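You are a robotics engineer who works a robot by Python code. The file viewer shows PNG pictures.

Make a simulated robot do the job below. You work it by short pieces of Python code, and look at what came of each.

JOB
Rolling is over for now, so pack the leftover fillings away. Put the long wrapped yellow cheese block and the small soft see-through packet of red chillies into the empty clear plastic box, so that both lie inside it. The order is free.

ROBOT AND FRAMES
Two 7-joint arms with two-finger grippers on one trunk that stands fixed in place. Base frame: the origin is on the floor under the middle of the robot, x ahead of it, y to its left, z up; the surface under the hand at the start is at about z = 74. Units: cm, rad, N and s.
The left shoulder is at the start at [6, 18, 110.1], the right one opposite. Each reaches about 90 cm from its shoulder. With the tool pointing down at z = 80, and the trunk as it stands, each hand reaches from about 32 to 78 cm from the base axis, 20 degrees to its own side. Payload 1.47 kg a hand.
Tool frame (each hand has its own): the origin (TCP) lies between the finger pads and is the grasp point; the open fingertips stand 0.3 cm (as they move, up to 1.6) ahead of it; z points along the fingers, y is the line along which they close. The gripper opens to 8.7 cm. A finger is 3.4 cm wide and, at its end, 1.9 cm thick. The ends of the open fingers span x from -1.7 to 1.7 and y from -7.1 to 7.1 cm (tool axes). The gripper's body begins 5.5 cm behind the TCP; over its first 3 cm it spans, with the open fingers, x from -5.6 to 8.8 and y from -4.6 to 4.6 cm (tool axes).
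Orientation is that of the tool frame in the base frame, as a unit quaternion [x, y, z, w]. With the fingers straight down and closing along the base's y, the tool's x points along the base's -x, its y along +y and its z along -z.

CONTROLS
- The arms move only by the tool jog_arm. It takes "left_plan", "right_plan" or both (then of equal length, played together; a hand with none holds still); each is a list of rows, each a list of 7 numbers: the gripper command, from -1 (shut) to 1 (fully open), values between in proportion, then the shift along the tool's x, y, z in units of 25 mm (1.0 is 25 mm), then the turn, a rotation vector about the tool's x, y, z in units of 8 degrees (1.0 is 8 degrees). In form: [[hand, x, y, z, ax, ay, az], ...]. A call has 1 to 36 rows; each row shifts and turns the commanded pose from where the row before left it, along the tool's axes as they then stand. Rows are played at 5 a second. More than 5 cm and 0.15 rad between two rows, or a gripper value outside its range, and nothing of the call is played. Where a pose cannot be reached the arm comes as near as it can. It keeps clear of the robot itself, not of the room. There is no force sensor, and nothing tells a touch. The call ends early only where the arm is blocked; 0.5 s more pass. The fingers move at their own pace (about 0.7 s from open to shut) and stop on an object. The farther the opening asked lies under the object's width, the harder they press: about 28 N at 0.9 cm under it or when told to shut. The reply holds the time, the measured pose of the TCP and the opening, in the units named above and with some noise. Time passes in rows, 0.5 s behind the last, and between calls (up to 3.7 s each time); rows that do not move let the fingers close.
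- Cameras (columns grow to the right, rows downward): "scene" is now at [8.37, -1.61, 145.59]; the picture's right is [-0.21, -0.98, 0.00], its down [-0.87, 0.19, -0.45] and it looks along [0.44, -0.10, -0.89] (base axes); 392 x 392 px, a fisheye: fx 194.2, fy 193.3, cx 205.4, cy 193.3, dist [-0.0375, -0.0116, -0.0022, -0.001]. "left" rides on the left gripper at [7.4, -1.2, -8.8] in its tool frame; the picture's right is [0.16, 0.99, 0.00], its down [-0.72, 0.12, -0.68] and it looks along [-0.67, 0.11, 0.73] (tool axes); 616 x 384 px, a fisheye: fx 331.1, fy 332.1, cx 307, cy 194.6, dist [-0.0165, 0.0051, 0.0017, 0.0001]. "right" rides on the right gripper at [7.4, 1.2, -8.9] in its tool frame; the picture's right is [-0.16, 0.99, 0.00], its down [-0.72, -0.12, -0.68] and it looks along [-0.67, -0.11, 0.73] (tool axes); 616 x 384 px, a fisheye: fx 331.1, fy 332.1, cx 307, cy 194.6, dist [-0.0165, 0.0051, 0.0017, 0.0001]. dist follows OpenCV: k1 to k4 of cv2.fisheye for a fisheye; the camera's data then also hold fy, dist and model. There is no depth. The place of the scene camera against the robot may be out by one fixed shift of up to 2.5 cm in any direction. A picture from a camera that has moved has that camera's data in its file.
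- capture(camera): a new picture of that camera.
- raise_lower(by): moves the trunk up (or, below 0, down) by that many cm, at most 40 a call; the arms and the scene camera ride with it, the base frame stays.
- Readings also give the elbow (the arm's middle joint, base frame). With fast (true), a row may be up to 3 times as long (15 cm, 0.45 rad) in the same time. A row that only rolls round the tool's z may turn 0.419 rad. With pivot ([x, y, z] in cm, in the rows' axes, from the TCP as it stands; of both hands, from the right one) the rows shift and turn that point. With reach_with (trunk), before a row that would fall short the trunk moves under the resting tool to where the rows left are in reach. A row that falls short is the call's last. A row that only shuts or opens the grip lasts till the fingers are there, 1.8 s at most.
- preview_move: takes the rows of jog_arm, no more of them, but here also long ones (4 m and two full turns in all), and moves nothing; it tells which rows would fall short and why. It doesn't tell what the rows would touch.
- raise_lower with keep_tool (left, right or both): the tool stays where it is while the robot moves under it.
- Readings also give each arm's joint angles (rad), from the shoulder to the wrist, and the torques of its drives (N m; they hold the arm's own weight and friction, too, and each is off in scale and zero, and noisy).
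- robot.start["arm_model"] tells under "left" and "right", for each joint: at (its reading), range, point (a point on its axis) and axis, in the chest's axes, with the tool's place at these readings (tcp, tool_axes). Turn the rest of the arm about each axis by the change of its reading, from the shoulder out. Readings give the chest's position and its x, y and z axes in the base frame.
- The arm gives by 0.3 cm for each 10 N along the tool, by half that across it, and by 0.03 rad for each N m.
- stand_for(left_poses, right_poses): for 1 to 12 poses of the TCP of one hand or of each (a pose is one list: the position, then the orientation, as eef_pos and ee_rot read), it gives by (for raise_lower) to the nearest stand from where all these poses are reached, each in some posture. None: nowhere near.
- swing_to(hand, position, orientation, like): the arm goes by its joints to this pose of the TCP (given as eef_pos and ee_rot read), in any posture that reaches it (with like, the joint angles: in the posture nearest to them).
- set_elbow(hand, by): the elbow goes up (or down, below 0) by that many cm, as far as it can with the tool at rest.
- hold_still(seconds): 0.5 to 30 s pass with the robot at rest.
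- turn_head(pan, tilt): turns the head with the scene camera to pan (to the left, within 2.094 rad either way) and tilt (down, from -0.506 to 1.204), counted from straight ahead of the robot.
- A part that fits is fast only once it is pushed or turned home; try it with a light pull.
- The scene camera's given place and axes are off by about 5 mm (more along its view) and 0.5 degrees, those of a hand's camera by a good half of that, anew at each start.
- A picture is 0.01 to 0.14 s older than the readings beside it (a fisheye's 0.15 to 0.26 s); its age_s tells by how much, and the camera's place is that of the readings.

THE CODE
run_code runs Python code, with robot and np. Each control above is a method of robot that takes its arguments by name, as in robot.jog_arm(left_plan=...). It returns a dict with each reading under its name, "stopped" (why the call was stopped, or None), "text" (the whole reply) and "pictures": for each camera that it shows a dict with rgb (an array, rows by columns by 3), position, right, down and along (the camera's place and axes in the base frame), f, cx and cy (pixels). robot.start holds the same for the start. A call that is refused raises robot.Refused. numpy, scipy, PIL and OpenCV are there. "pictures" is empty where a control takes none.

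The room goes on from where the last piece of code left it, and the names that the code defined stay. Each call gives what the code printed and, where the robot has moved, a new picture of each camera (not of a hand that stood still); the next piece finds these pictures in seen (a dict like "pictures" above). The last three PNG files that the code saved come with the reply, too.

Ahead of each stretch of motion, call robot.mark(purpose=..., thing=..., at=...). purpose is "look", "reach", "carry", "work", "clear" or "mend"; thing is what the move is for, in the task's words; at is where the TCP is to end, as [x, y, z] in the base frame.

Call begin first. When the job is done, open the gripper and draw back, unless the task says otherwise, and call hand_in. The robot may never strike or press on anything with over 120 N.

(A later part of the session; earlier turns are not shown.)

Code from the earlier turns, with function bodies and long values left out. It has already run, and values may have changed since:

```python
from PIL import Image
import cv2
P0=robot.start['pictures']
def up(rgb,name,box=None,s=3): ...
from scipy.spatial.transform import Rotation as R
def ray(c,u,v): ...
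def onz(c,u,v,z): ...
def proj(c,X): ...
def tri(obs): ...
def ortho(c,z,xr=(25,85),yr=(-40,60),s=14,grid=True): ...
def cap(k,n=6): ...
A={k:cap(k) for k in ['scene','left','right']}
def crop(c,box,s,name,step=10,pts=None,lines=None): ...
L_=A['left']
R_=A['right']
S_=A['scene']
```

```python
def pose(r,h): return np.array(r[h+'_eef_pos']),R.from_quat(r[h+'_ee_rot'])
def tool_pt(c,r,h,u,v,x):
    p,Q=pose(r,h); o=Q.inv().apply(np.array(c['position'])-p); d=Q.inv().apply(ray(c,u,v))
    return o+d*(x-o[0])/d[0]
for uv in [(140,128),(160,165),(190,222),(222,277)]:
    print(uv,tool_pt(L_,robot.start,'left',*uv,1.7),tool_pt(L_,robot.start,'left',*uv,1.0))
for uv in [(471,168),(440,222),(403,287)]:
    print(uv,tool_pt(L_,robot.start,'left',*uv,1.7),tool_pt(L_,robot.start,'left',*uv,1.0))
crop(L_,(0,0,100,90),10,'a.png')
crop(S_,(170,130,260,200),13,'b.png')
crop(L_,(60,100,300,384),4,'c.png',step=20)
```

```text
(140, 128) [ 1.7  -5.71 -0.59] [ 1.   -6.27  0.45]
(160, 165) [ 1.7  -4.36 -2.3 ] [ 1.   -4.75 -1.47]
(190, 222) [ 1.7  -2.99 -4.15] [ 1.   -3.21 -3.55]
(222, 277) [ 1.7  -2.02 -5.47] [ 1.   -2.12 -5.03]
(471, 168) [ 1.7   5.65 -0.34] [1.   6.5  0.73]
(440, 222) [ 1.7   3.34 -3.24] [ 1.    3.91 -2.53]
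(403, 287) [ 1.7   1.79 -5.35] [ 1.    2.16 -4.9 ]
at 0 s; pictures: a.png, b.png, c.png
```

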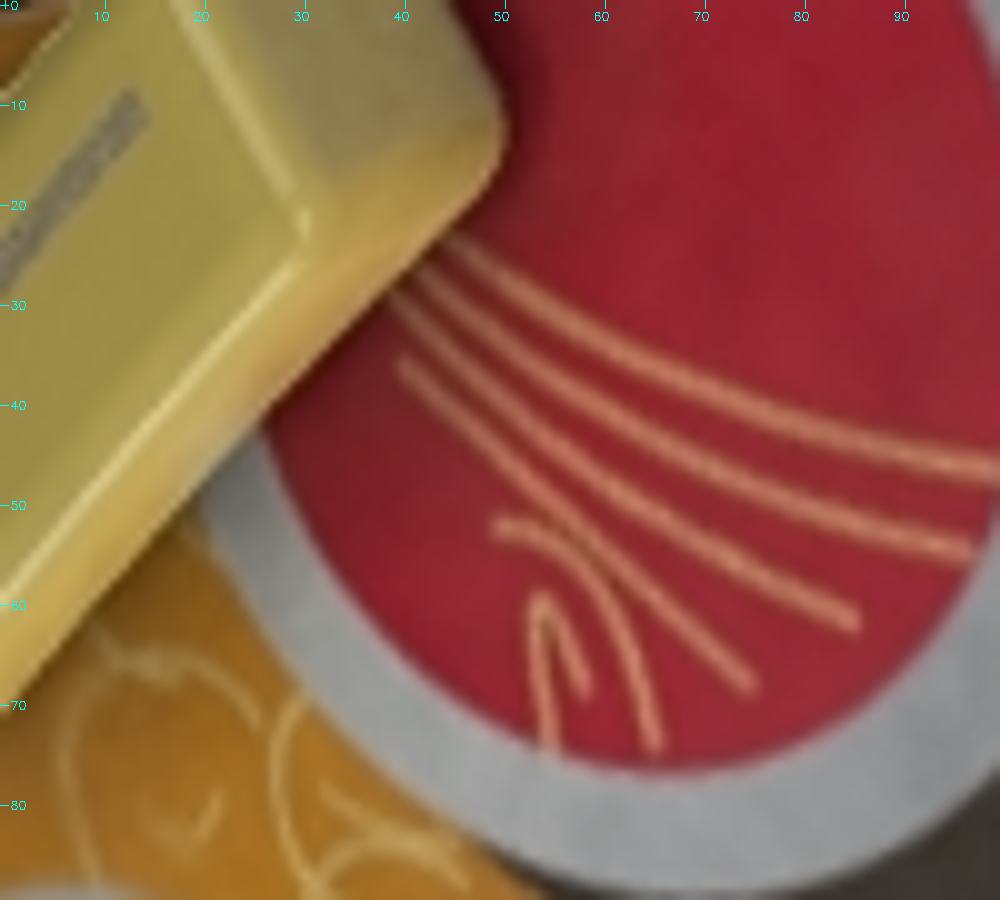

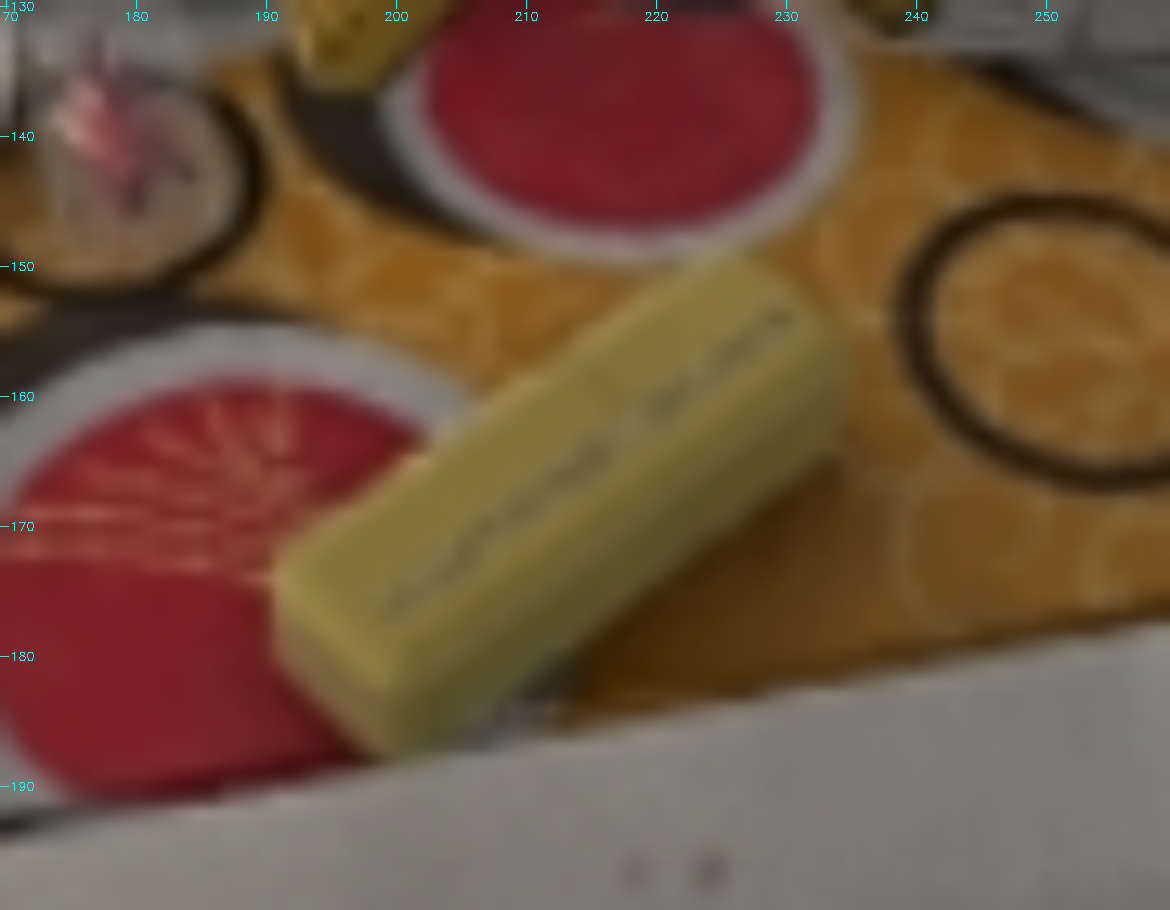

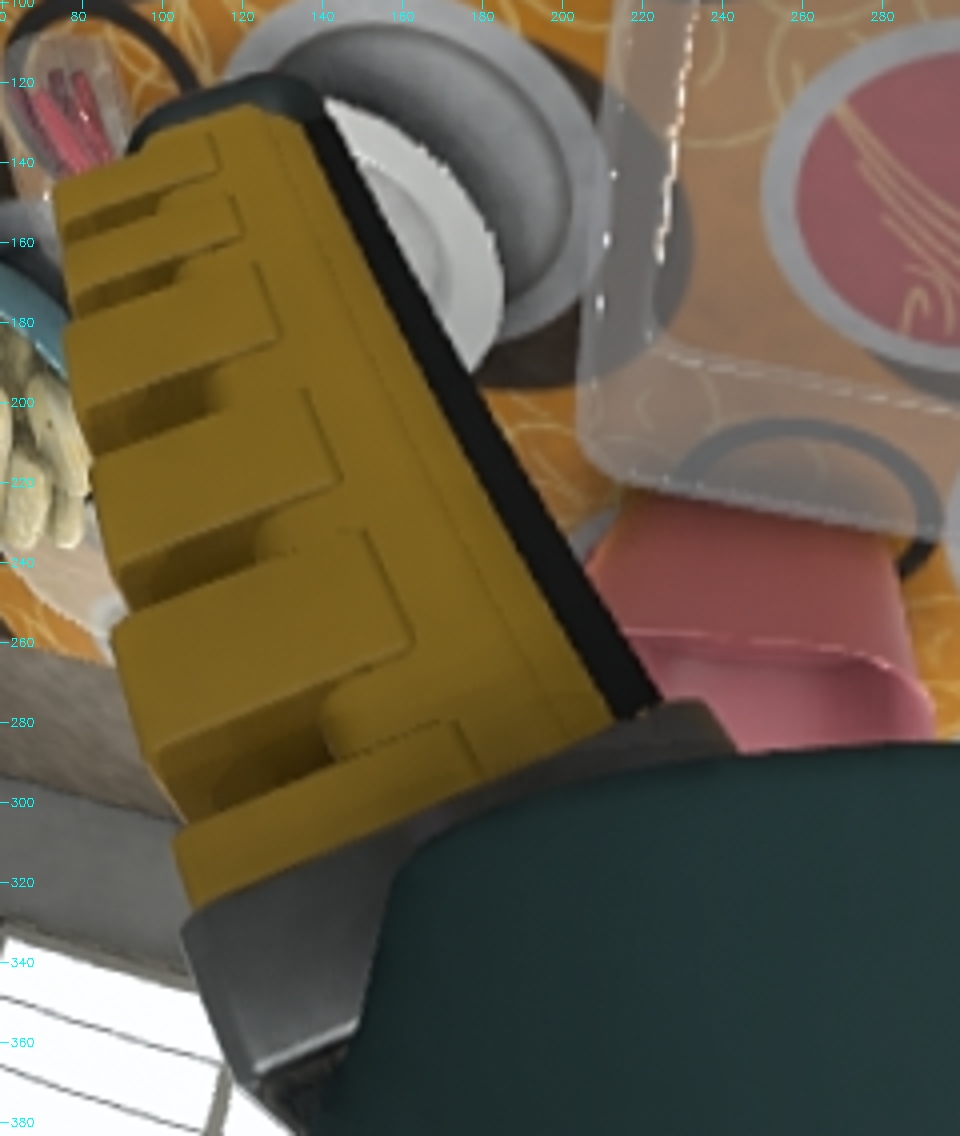

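```python
print('stripe end',tri([(L_,13,9.5),(R_,373,5)]))
print('stripe end2',tri([(S_,230,153.5),(R_,236.5,105)]))
print('stripe end1',tri([(S_,198.5,177),(R_,373,5)]))
print('chilli top',tri([(L_,69,123),(R_,408.5,162)]))
print('chilli a',tri([(L_,63.5,122),(R_,396,163)]))
# table height by matching
def og(c,z,xr,yr,s=10):
    return cv2.cvtColor(ortho(c,z,xr,yr,s,False),cv2.COLOR_RGB2GRAY).astype(np.float32)
for xr,yr in [((51,64),(-3,9)),((52,64),(12,25)),((65,80),(-25,-12))]:
    for z in [73.5,74,74.5]:
        a=og(L_,z,xr,yr);b=og(R_,z,xr,yr);s=og(S_,z,xr,yr)
        w=cv2.createHanningWindow(a.shape[::-1],cv2.CV_32F)
        f=lambda q:cv2.GaussianBlur(q,(0,0),2)-cv2.GaussianBlur(q,(0,0),12)
        def m(a,b):
            r=cv2.matchTemplate(f(a),f(b)[20:-20,20:-20],cv2.TM_CCOEFF_NORMED);i=np.unravel_index(r.argmax(),r.shape);return (-(i[0]-20)/10,-(i[1]-20)/10,round(float(r.max()),2))
        print(xr,yr,z,'L-R',m(a,b),'S-R',m(s,b))
Image.fromarray(np.hstack([ortho(c,79.5,(42,66),(-28,-2),22) for c in (R_,L_,S_)])).save('a.png')
Image.fromarray(np.hstack([ortho(c,76,(62,95),(-12,22),17) for c in (R_,L_,S_)])).save('b.png')
```

```text
stripe end (array([47.74, -7.55, 80.66]), [array([0. , 1.2]), array([-0.2, -1.9])])
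stripe end2 (array([ 55.54, -22.15,  82.07]), [array([-0.7,  0.2]), array([-3. ,  0.9])])
stripe end1 (array([47.98, -7.5 , 80.36]), [array([-0., -0.]), array([0., 0.])])
chilli top (array([69.27, -3.34, 77.17]), [array([-0. ,  0.3]), array([ 0. , -0.4])])
chilli a (array([69.44, -4.98, 76.8 ]), [array([-0.1,  0.6]), array([ 0. , -0.8])])
(51, 64) (-3, 9) 73.5 L-R (np.float64(-0.5), np.float64(-0.9), 0.99) S-R (np.float64(0.5), np.float64(0.0), 0.95)
(51, 64) (-3, 9) 74 L-R (np.float64(-0.4), np.float64(-0.4), 1.0) S-R (np.float64(0.4), np.float64(0.2), 0.96)
(51, 64) (-3, 9) 74.5 L-R (np.float64(-0.4), np.float64(0.2), 1.0) S-R (np.float64(0.2), np.float64(0.4), 0.96)
(52, 64) (12, 25) 73.5 L-R (np.float64(-0.5), np.float64(-0.9), 0.99) S-R (np.float64(0.5), np.float64(0.4), 0.98)
(52, 64) (12, 25) 74 L-R (np.float64(-0.4), np.float64(-0.3), 0.99) S-R (np.float64(0.4), np.float64(0.6), 0.98)
(52, 64) (12, 25) 74.5 L-R (np.float64(-0.4), np.float64(0.2), 0.99) S-R (np.float64(0.3), np.float64(0.9), 0.98)
(65, 80) (-25, -12) 73.5 L-R (np.float64(-0.4), np.float64(-0.9), 0.99) S-R (np.float64(0.7), np.float64(-0.5), 0.91)
(65, 80) (-25, -12) 74 L-R (np.float64(-0.4), np.float64(-0.4), 0.99) S-R (np.float64(0.7), np.float64(-0.4), 0.87)
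(65, 80) (-25, -12) 74.5 L-R (np.float64(-0.3), np.float64(0.2), 0.99) S-R (np.float64(0.7), np.float64(-0.3), 0.84)
at 0 s; pictures: a.png, b.png
```

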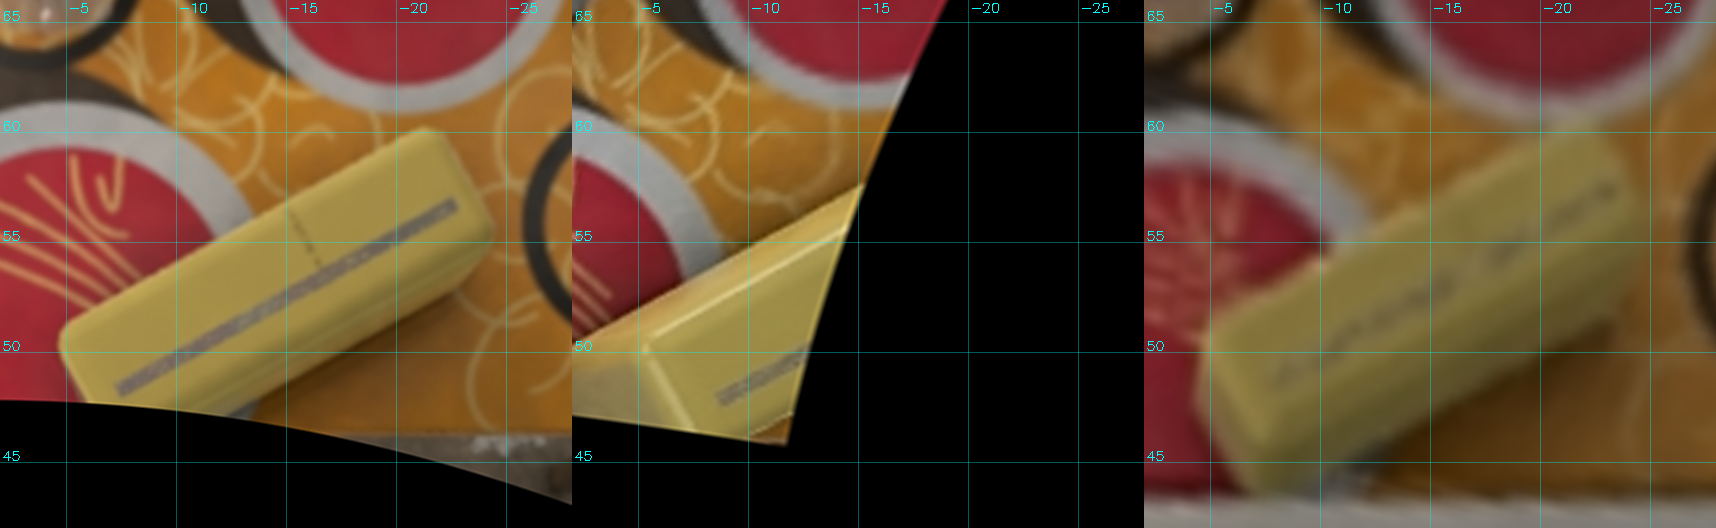

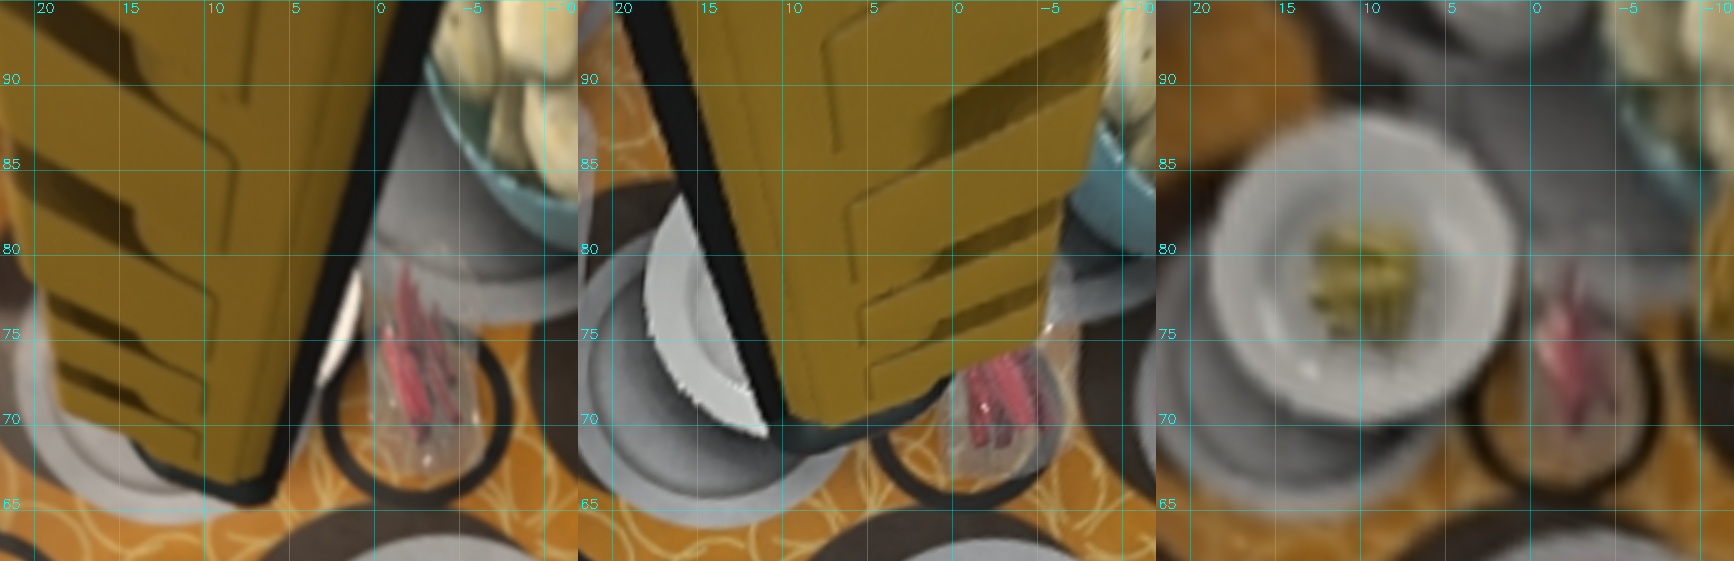

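```python
from scipy.optimize import least_squares
from scipy.spatial import ConvexHull
ZT=74.3
sph=np.array([[np.cos(a)*np.cos(b),np.sin(a)*np.cos(b),np.sin(b)] for a in np.linspace(0,2*np.pi,24,endpoint=False) for b in np.linspace(-1.4,1.4,11)])
def block_sd(c,u,v,par,dp=np.zeros(3)):
    x,y,a,l,w,h,r=par
    o=np.array(c['position'])+dp-[x,y,ZT+h/2]; d=ray(c,u,v)
    Q=R.from_euler('z',-a); o=Q.apply(o); d=Q.apply(d)
    t=np.linalg.norm(o)+np.linspace(-15,15,1500)
    q=np.abs(o+t[:,None]*d)-(np.array([l,w,h])/2-r)
    return (np.linalg.norm(np.maximum(q,0),axis=1)+np.minimum(q.max(1),0)-r).min()
obsR=[(388,0),(396,11),(402,24),(400,33),(387,42),(364,55),(336,75),(320,86),(290,107),(270,120),(254,130),(240,122),(228,111),(218,98),(220,86),(227,73),(260,45),(290,22),(319,0)]
obsL=[(44,0),(50,12),(47,19),(36,30),(20,47),(0,71),(0,9),(7,0)]
obsS=[(190.5,174),(190.8,179.5),(195,184.5),(200,188),(207,184),(220,174),(233.5,165),(235,156),(230,151),(225,148.7),(215,154.8),(203,163.8)]
def res(p):
    return [block_sd(R_,*o,p[:7],np.array([-.2,0,0])) for o in obsR]+[block_sd(L_,*o,p[:7],np.array([.2,0,0])) for o in obsL]+[.5*block_sd(S_,*o,p[:7],np.array([p[7],p[8],0])) for o in obsS]
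s=least_squares(res,[52,-14.5,np.radians(-61),19.5,6,6.3,.8,-.4,0],diff_step=1e-3)
print(s.x,np.degrees(s.x[2]),np.round(s.fun,2))
CH=s.x
```

```text
[ 52.64 -14.56  -1.06  20.28   6.62   6.39   1.44  -0.25   0.23] -60.991155504059456 [-0.05  0.   -0.02  0.04  0.02 -0.11  0.02  0.04  0.04 -0.09 -0.03 -0.05
 -0.02 -0.11 -0.06  0.01  0.02 -0.03  0.04 -0.13 -0.04 -0.04 -0.04 -0.04
  0.06 -0.05 -0.02  0.09  0.16  0.13  0.03 -0.   -0.02  0.22  0.15  0.19
  0.08  0.1  -0.  ]
at 0 s; pictures: none, as the robot has not moved
```

```python
from scipy.spatial.transform import Slerp
from scipy.interpolate import CubicSpline, PchipInterpolator
D0=R.from_quat([0,1,0,0])
def ori(yaw,tilt=0,roll=0):
    return R.from_euler('z',yaw,degrees=True)*R.from_euler('y',-tilt,degrees=True)*R.from_euler('x',roll,degrees=True)*D0
def rows_from(p,Q,seq):
    rows=[]
    for (p2,Q2,g) in seq:
        d=Q.inv().apply(p2-p)/2.5; w=(Q.inv()*Q2).as_rotvec()/np.radians(8)
        rows.append([float(g)]+[float(x) for x in d]+[float(x) for x in w]); p,Q=p2,Q2
    return rows
def path(p,Q,g0,wps,vmax=4.0,wmax=0.12,n=None,ease=0.3):
    # wps: list of (pos,rot,grip); smooth curve through them, eased at both ends
    Ps=np.array([p]+[np.array(w[0],float) for w in wps]); Qs=R.concatenate([Q]+[w[1] for w in wps]); G=[g0]+[w[2] for w in wps]
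    seg=[max(np.linalg.norm(Ps[i+1]-Ps[i])/vmax,(Qs[i].inv()*Qs[i+1]).magnitude()/wmax,1e-3) for i in range(len(wps))]
    T=np.r_[0,np.cumsum(seg)]
    f=PchipInterpolator(T,Ps) if len(wps)>1 else (lambda t:Ps[0]+(Ps[1]-Ps[0])*t/T[-1])
    sl=Slerp(T,Qs)
    if n is None: n=max(2,int(np.ceil(T[-1]/(1-ease*.75))))
    u=(np.arange(n)+.5)/n; v=np.minimum(1,np.minimum(u,1-u)/ease+.15); t=np.cumsum(v)/v.sum()*T[-1]; t[-1]=T[-1]
    return [(f(x),sl(x),np.interp(x,T,G)) for x in t]
def chk(rows):
    a=np.array(rows); print(len(rows),'rows, max step',np.linalg.norm(a[:,1:4],axis=1).max()*2.5,'max turn',np.linalg.norm(a[:,4:],axis=1).max()*np.radians(8))
def show(r):
    for k in r:
        if k not in('text','pictures','arm_model','chest axes','head pan, tilt'): print(k,r[k])
last=robot.start
p,Q=pose(last,'left')
print(ori(8,10).apply([0,0,1]))
seq=[(np.array([68.5,-3.1,87]),ori(10,10),.4),(np.array([70.5,-2.9,76.]),ori(10,10),.4),(np.array([70.5,-2.9,88.]),ori(10,10),.4),
(np.array([73,37.5,88]),ori(-5.7,10),.4),(np.array([73,37.5,76.2]),ori(-5.7,10),.4),(np.array([70,37.5,90]),ori(-5.7,10),.4)]
print(robot.preview_move(left_plan=rows_from(p,Q,seq))['text'])
seq=[(np.array([71,30,89]),ori(-5.7,0),.4),(np.array([71,30,79]),ori(-5.7,0),.4)]
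print(robot.preview_move(left_plan=rows_from(p,Q,seq))['text'])
seq=[(np.array([52.6,-14.6,79]),ori(-61,0),.4)]
print(robot.preview_move(left_plan=rows_from(p,Q,seq))['text'])
```

```text
[ 0.17  0.02 -0.98]
every row is in reach
every row is in reach
left hand would fall short: row 1 (row 1: the arm would meet the other arm; short by 14.9 cm and 0.262 rad; no clear posture reaches the last pose from here; it does with the tool turned by [-0.262, 0.454, 0.0] rad about the base axes; with reach_with the robot looks for a place from which the rows are in reach)
at 0 s; pictures: scene
```

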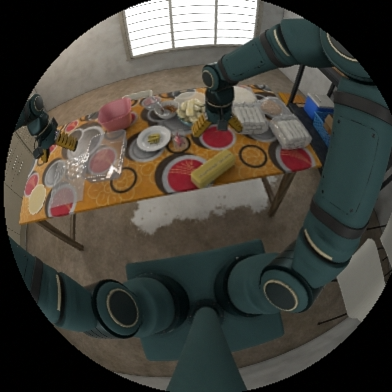

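```python
p,Q=pose(last,'left')
Qg=ori(10,10); Pg=np.array([70.6,-3.0,76.2])
pre=Pg-Qg.apply([0,0,11])
rows=rows_from(p,Q,path(p,Q,1,[(pre,Qg,.4)]));chk(rows)
print(robot.preview_move(left_plan=rows)['text'])
robot.mark(purpose='reach',thing='packet of red chillies',at=[float(x) for x in pre])
last=robot.jog_arm(left_plan=rows);show(last)
B={k:cap(k) for k in ['scene','left','right']}
crop(B['left'],(0,0,616,384),2.5,'a.png',step=20)
crop(B['right'],(300,40,560,300),4,'b.png',step=20)
```

```text
16 rows, max step 3.868558737554274 max turn 0.019559555346770657
every row is in reach
stopped None
time 4.2
left_eef_pos [68.7, -3.41, 87.07]
left_ee_rot [-0.089, 0.992, 0.009, 0.085]
left_finger_gap 6.23
left_joint angles [-0.36, 1.223, -0.089, 1.103, -0.457, 0.829, 0.794]
left_joint torques [-7.64, -25.01, 2.59, -6.64, -0.18, -0.09, -0.05]
left_elbow [39.4, 9.74, 122.81]
right_eef_pos [49.38, -13.81, 102.17]
right_ee_rot [-0.001, 1.0, 0.0, 0.0]
right_finger_gap 8.69
right_joint angles [-0.37, 0.44, -0.232, 1.972, -0.339, 0.826, 0.398]
right_joint torques [-4.97, -13.94, 2.54, -6.59, -0.04, 0.08, 0.07]
right_elbow [23.96, -23.17, 141.71]
left joints allow a turn about the tool's z of [4.014, -2.793]
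trunk travel left (down, up) [-10.0, 13.0]
chest position [3.03, -0.03, 110.1]
at 4 s; pictures: scene, left, a.png, b.png
```

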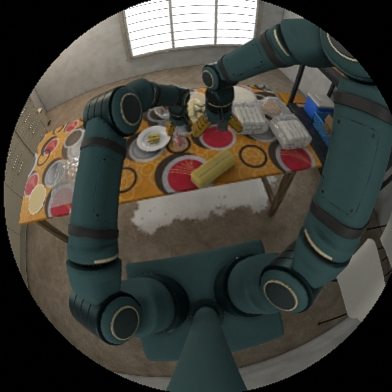

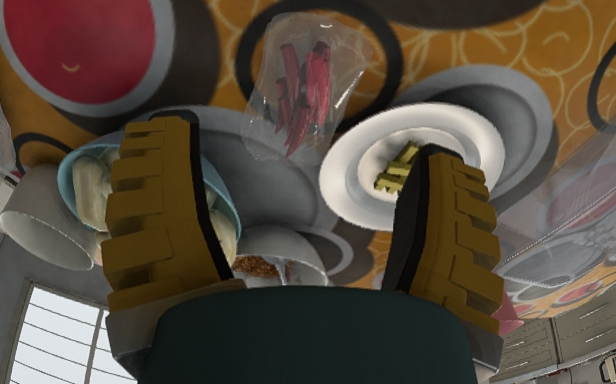

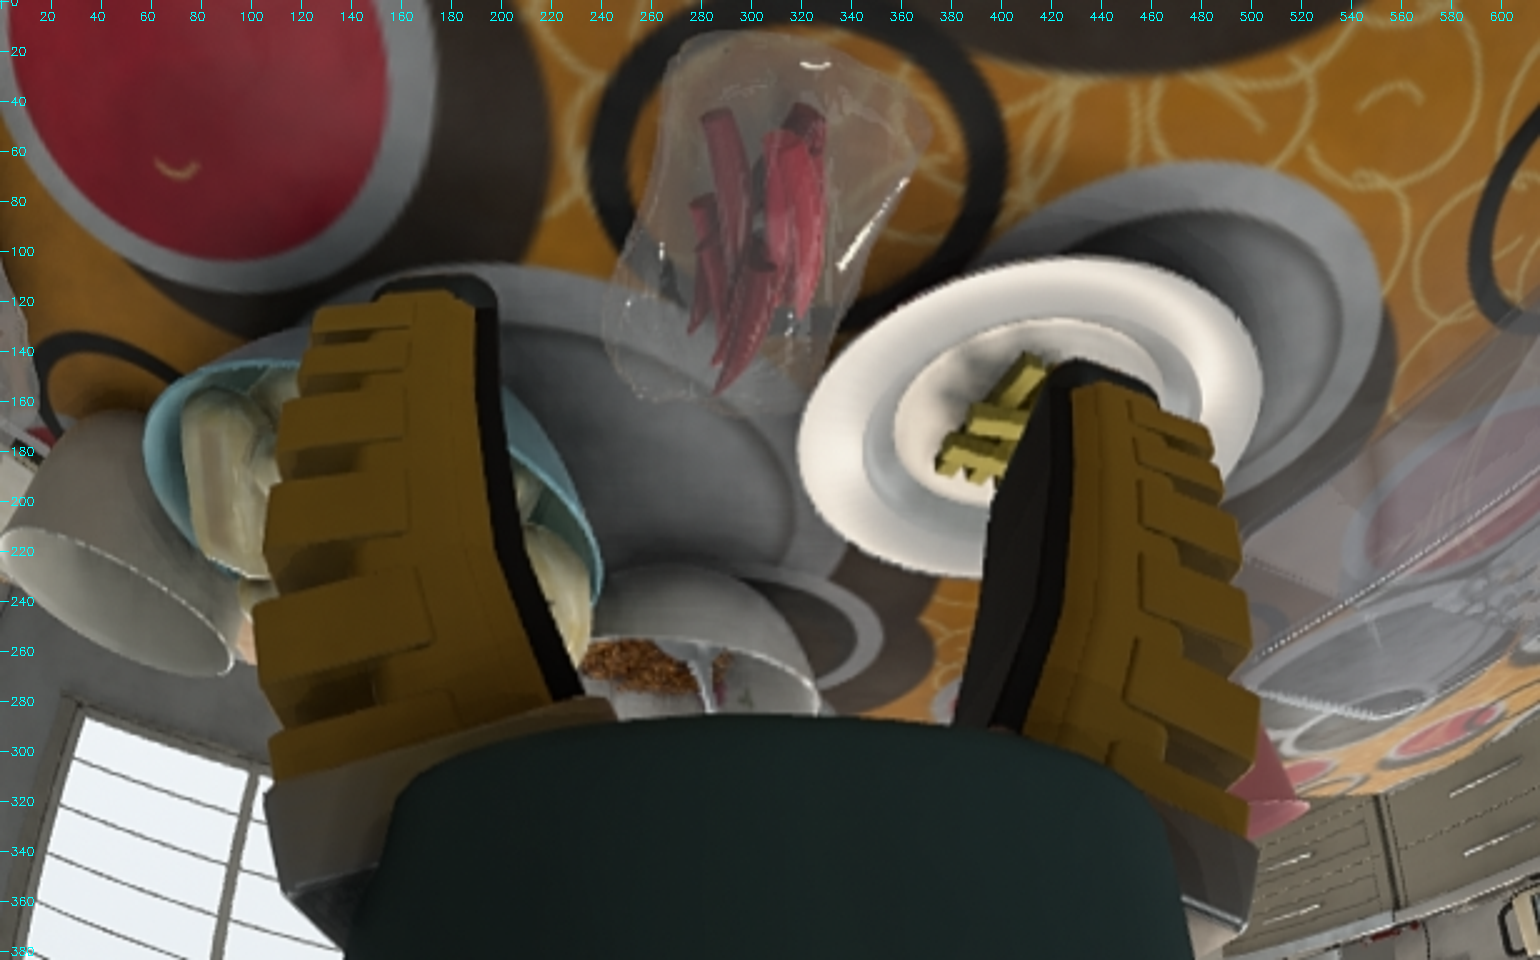

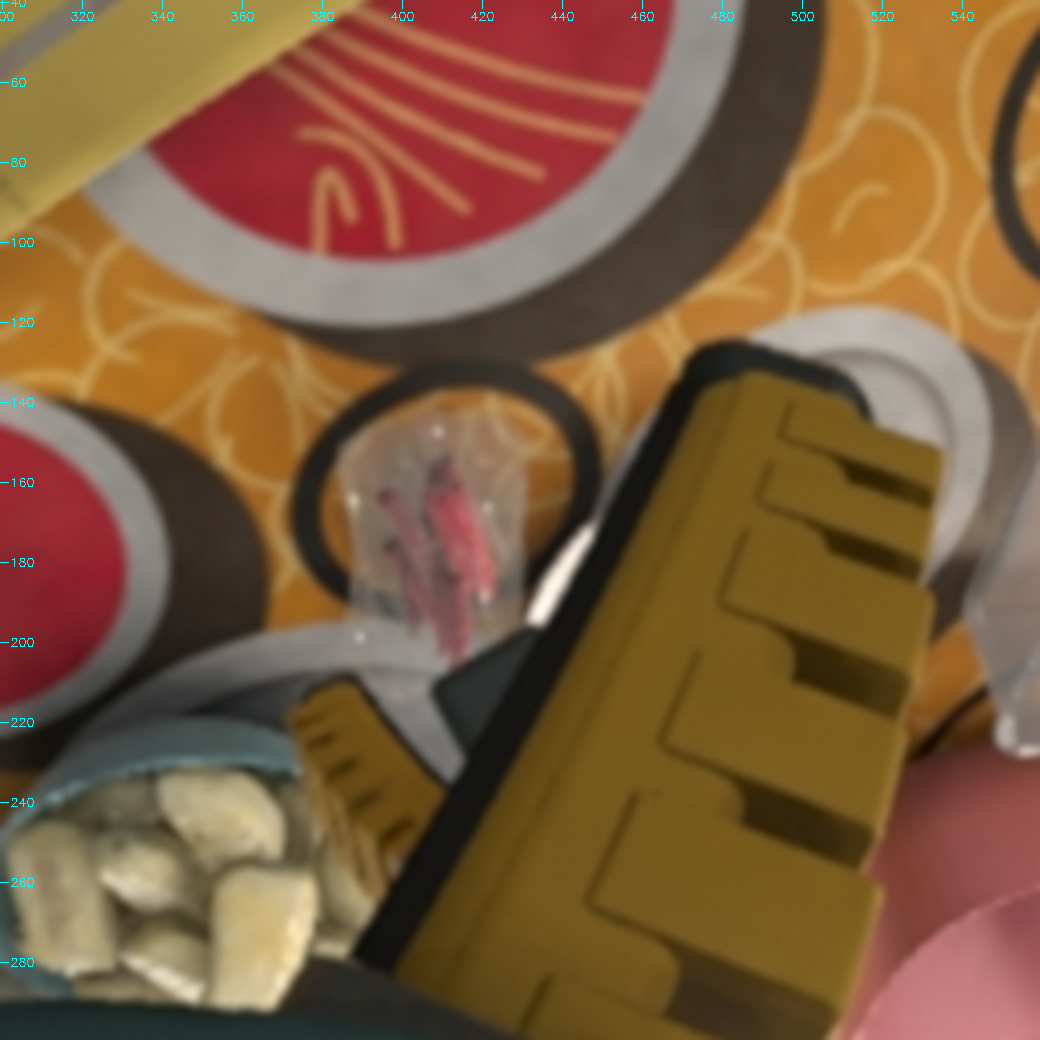

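```python
L1=B['left']
for uv in [(198,117),(200,170),(207,215),(220,250),(233,277),(152,117),(125,125),(108,195),(102,245)]:
    print(uv,tool_pt(L1,last,'left',*uv,1.7))
for uv in [(422,152),(418,200),(411,245),(395,290),(461,155),(484,175),(496,220),(503,285)]:
    print(uv,tool_pt(L1,last,'left',*uv,1.7))
print('top chilli',tri([(L1,311,53),(L_,69,123),(R_,408.5,162)]))
print('chilli a',tri([(L1,286,45),(L_,63.5,122),(R_,396,163)]))
print('chilli b',tri([(L1,280,79),(R_,397.5,176)]))
print('tip',tri([(L1,286,157),(R_,412,210)]))
print('tip2',tri([(L1,319,127),(R_,421.5,190)]))
# plate circle
po=[(L1,u,v) for u,v in [(319,180),(324,158),(340,137),(370,115),(400,105),(435,102),(470,110),(495,130),(504,155),(330,207),(360,225),(388,230)]]+[(L_,u,v) for u,v in [(143,124),(165,134),(180,153),(185,172),(179,190)]]+[(R_,u,v) for u,v in [(430,202),(436,185),(448,169)]]
def rp(q): return [np.hypot(*(onz(c,u,v,q[2])[:2]-q[:2]))-q[3] for c,u,v in po]
s=least_squares(rp,[78,9,77,8.5]);print(s.x,s.fun);PL=s.x
Image.fromarray(np.hstack([ortho(c,75.8,(62,86),(-11,9),28) for c in (L1,R_,L_)])).save('a.png')
crop(L1,(230,0,400,180),6,'b.png')
```

```text
(198, 117) [ 1.7  -3.86  0.29]
(200, 170) [ 1.7  -3.1  -2.35]
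(207, 215) [ 1.7  -2.56 -3.88]
(220, 250) [ 1.7  -2.09 -4.81]
(233, 277) [ 1.7  -1.72 -5.42]
(152, 117) [ 1.7  -5.43  0.06]
(125, 125) [ 1.7  -6.19 -0.54]
(108, 195) [ 1.7  -5.24 -3.67]
(102, 245) [ 1.7  -4.73 -5.16]
(422, 152) [ 1.7   3.72 -0.01]
(418, 200) [ 1.7   2.87 -2.51]
(411, 245) [ 1.7   2.26 -4.15]
(395, 290) [ 1.7   1.61 -5.43]
(461, 155) [1.7  5.47 0.29]
(484, 175) [ 1.7   6.07 -0.73]
(496, 220) [ 1.7   5.51 -2.96]
(503, 285) [ 1.7   4.7  -5.28]
top chilli (array([69.22, -3.29, 77.21]), [array([-1.1,  0.3]), array([-0. ,  0.2]), array([ 0.4, -0.5])])
chilli a (array([69.35, -4.88, 76.88]), [array([-2.3, -0.1]), array([-0. ,  0.5]), array([ 0.9, -1. ])])
chilli b (array([72.34, -4.45, 76.15]), [array([-2.4,  0.7]), array([ 0.9, -0.7])])
tip (array([79.21, -1.99, 76.42]), [array([-2.2,  2. ]), array([ 0.7, -1.3])])
tip2 (array([73.31, -1.42, 78.63]), [array([-3. , -0.6]), array([ 1.4, -0.2])])
[77.82  9.64 76.06  8.58] [-0.02 -0.04 -0.09 -0.   -0.05 -0.08 -0.11 -0.13 -0.01  0.03  0.05  0.07
  0.19  0.34  0.01 -0.15 -0.13  0.19 -0.03 -0.02]
at 4 s; pictures: a.png, b.png
```

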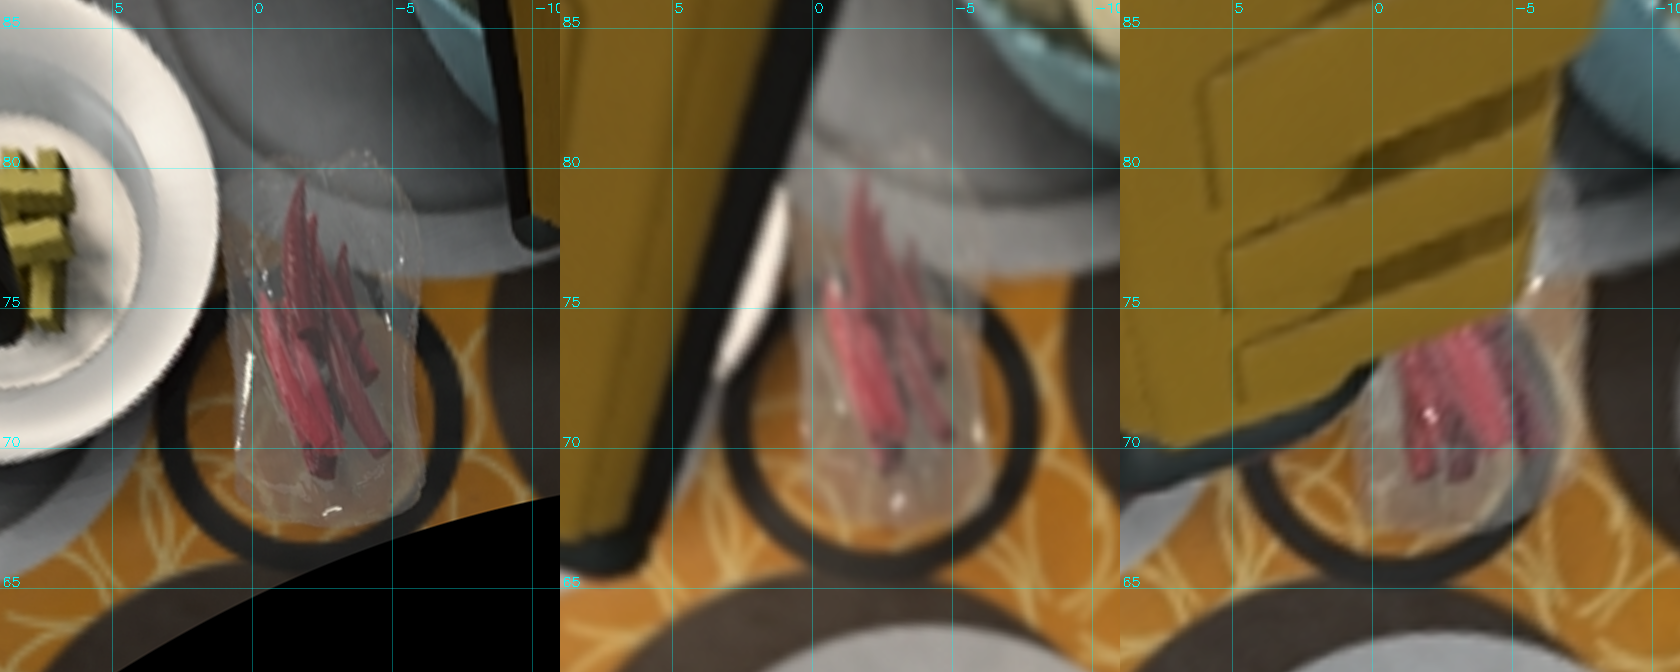

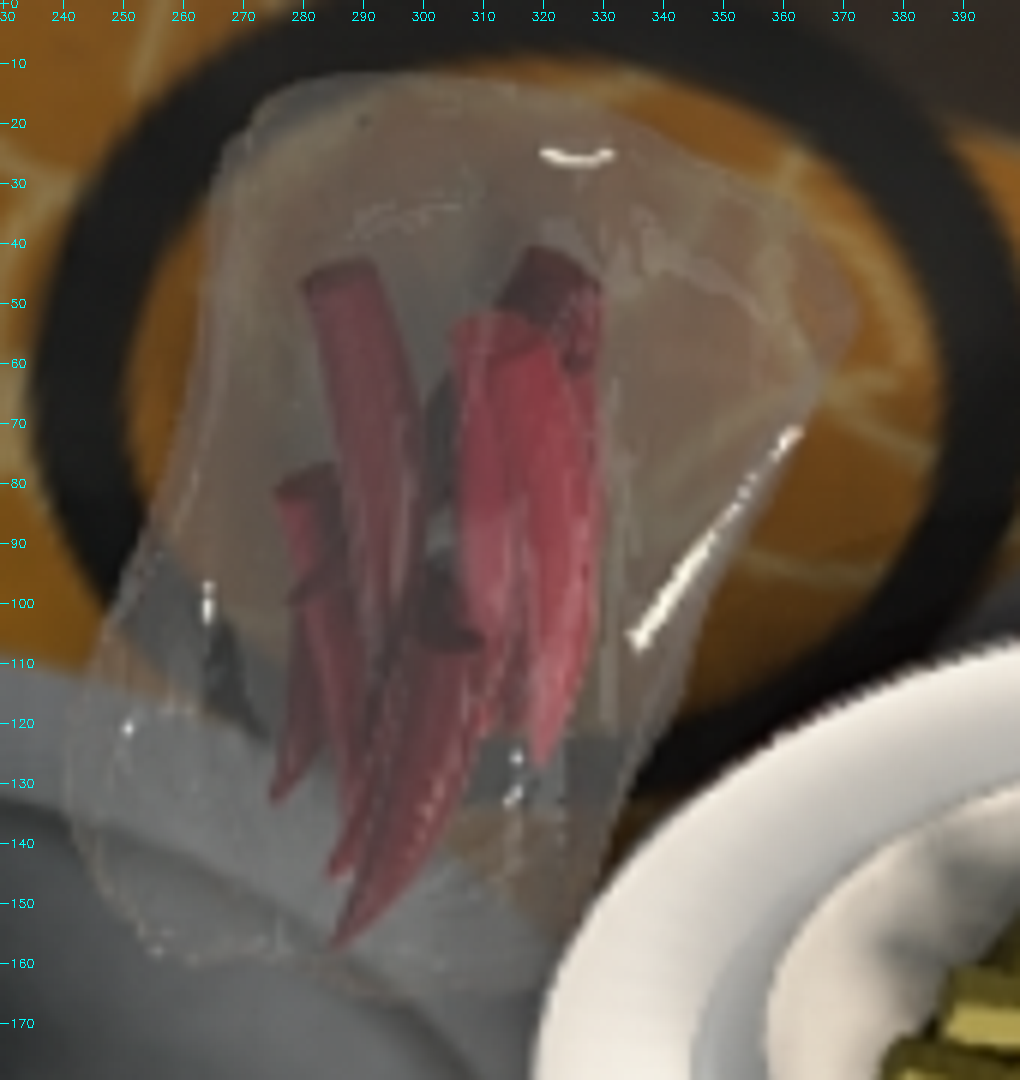

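```python
p,Q=pose(last,'left')
Qg=ori(4.5,10); Pg=np.array([70.1,-2.8,76.1])
rows=rows_from(p,Q,path(p,Q,.4,[(Pg-Qg.apply([0,0,4.5]),Qg,.4),(Pg,Qg,.4)],vmax=2.2));chk(rows)
robot.mark(purpose='reach',thing='packet of red chillies',at=[float(x) for x in Pg])
last=robot.jog_arm(left_plan=rows);show(last)
B={k:cap(k,3) for k in ['left','right']}
crop(B['left'],(0,0,616,384),2.5,'a.png',step=20)
crop(B['right'],(330,100,500,270),6,'b.png',step=20)
```

```text
7 rows, max step 2.015349551650168 max turn 0.0307980268735158
stopped None
time 6.0
left_eef_pos [69.96, -2.9, 76.08]
left_ee_rot [-0.036, 0.996, 0.001, 0.087]
left_finger_gap 6.23
left_joint angles [-0.271, 1.456, -0.073, 0.929, -0.48, 0.733, 0.663]
left_joint torques [-8.37, -24.95, 2.26, -6.61, -0.17, -0.16, 0.0]
left_elbow [41.14, 9.29, 113.55]
right_eef_pos [49.37, -13.82, 102.18]
right_ee_rot [-0.001, 1.0, 0.0, 0.0]
right_finger_gap 8.69
right_joint angles [-0.37, 0.44, -0.232, 1.972, -0.339, 0.826, 0.398]
right_joint torques [-4.94, -13.87, 2.72, -6.87, -0.01, 0.12, 0.05]
right_elbow [23.71, -23.0, 141.6]
left joints allow a turn about the tool's z of [3.84, -2.793]
trunk travel left (down, up) [-10.0, 13.0]
chest position [3.02, -0.04, 110.11]
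at 6 s; pictures: scene, left, a.png, b.png
```

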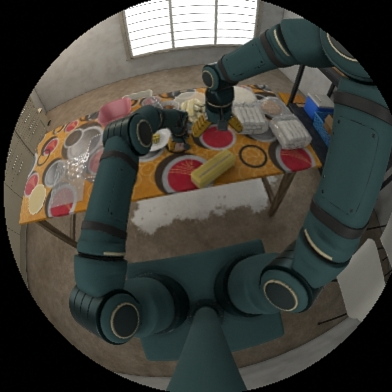

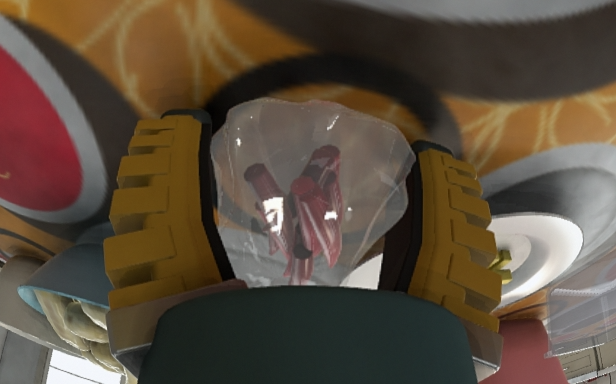

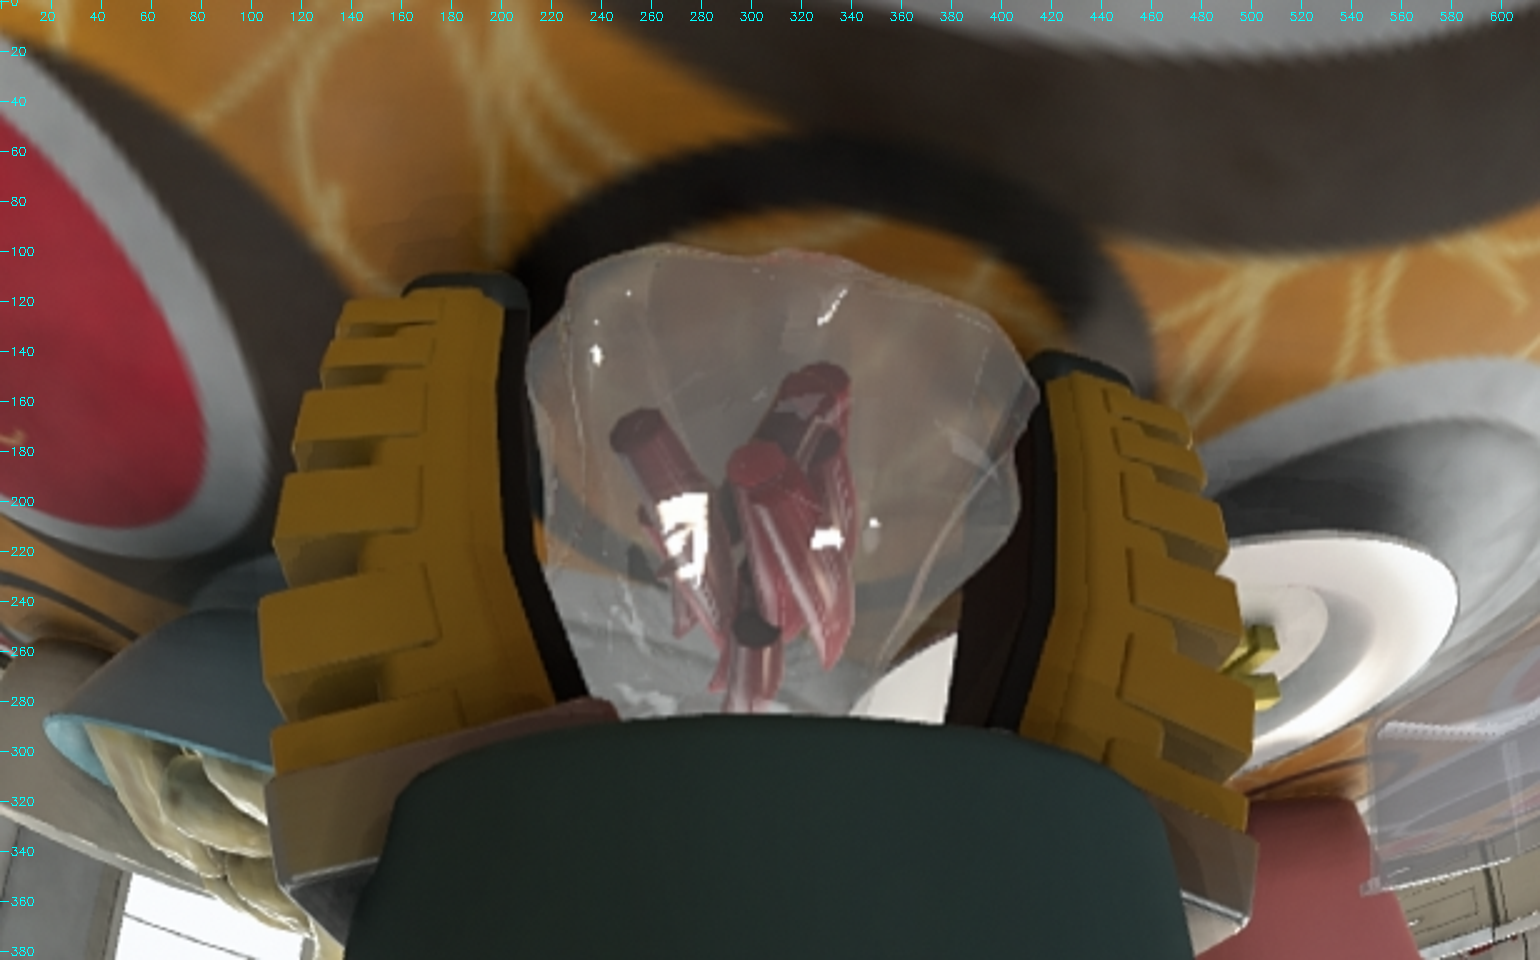

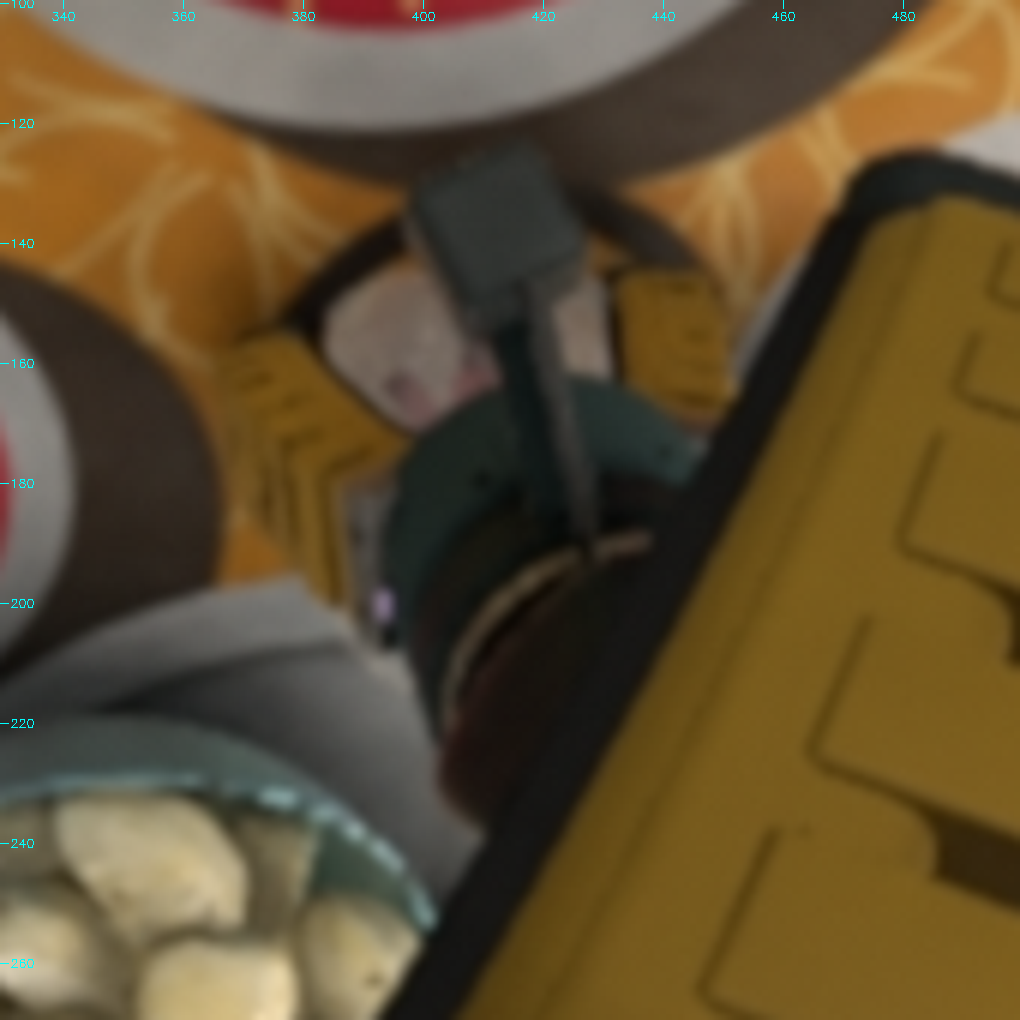

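```python
last=robot.jog_arm(left_plan=[[0.0,0,0,0,0,0,0]]);show(last)
B={k:cap(k,3) for k in ['left','right']}
crop(B['left'],(0,0,616,384),2.5,'a.png',step=20)
```

```text
stopped None
time 6.7
left_eef_pos [69.96, -2.92, 76.1]
left_ee_rot [-0.036, 0.996, 0.001, 0.088]
left_finger_gap 4.69
left_joint angles [-0.271, 1.456, -0.073, 0.93, -0.48, 0.733, 0.663]
left_joint torques [-7.93, -24.54, 2.39, -6.55, -0.09, 0.03, -0.04]
left_elbow [41.55, 9.23, 113.84]
right_eef_pos [49.37, -13.82, 102.17]
right_ee_rot [-0.001, 1.0, 0.0, 0.0]
right_finger_gap 8.69
right_joint angles [-0.37, 0.44, -0.232, 1.972, -0.339, 0.826, 0.398]
right_joint torques [-4.79, -13.92, 2.67, -6.79, 0.01, 0.06, 0.04]
right_elbow [24.17, -23.21, 141.42]
left joints allow a turn about the tool's z of [3.84, -2.793]
trunk travel left (down, up) [-10.0, 13.0]
chest position [3.03, -0.04, 110.1]
at 7 s; pictures: scene, left, a.png
```

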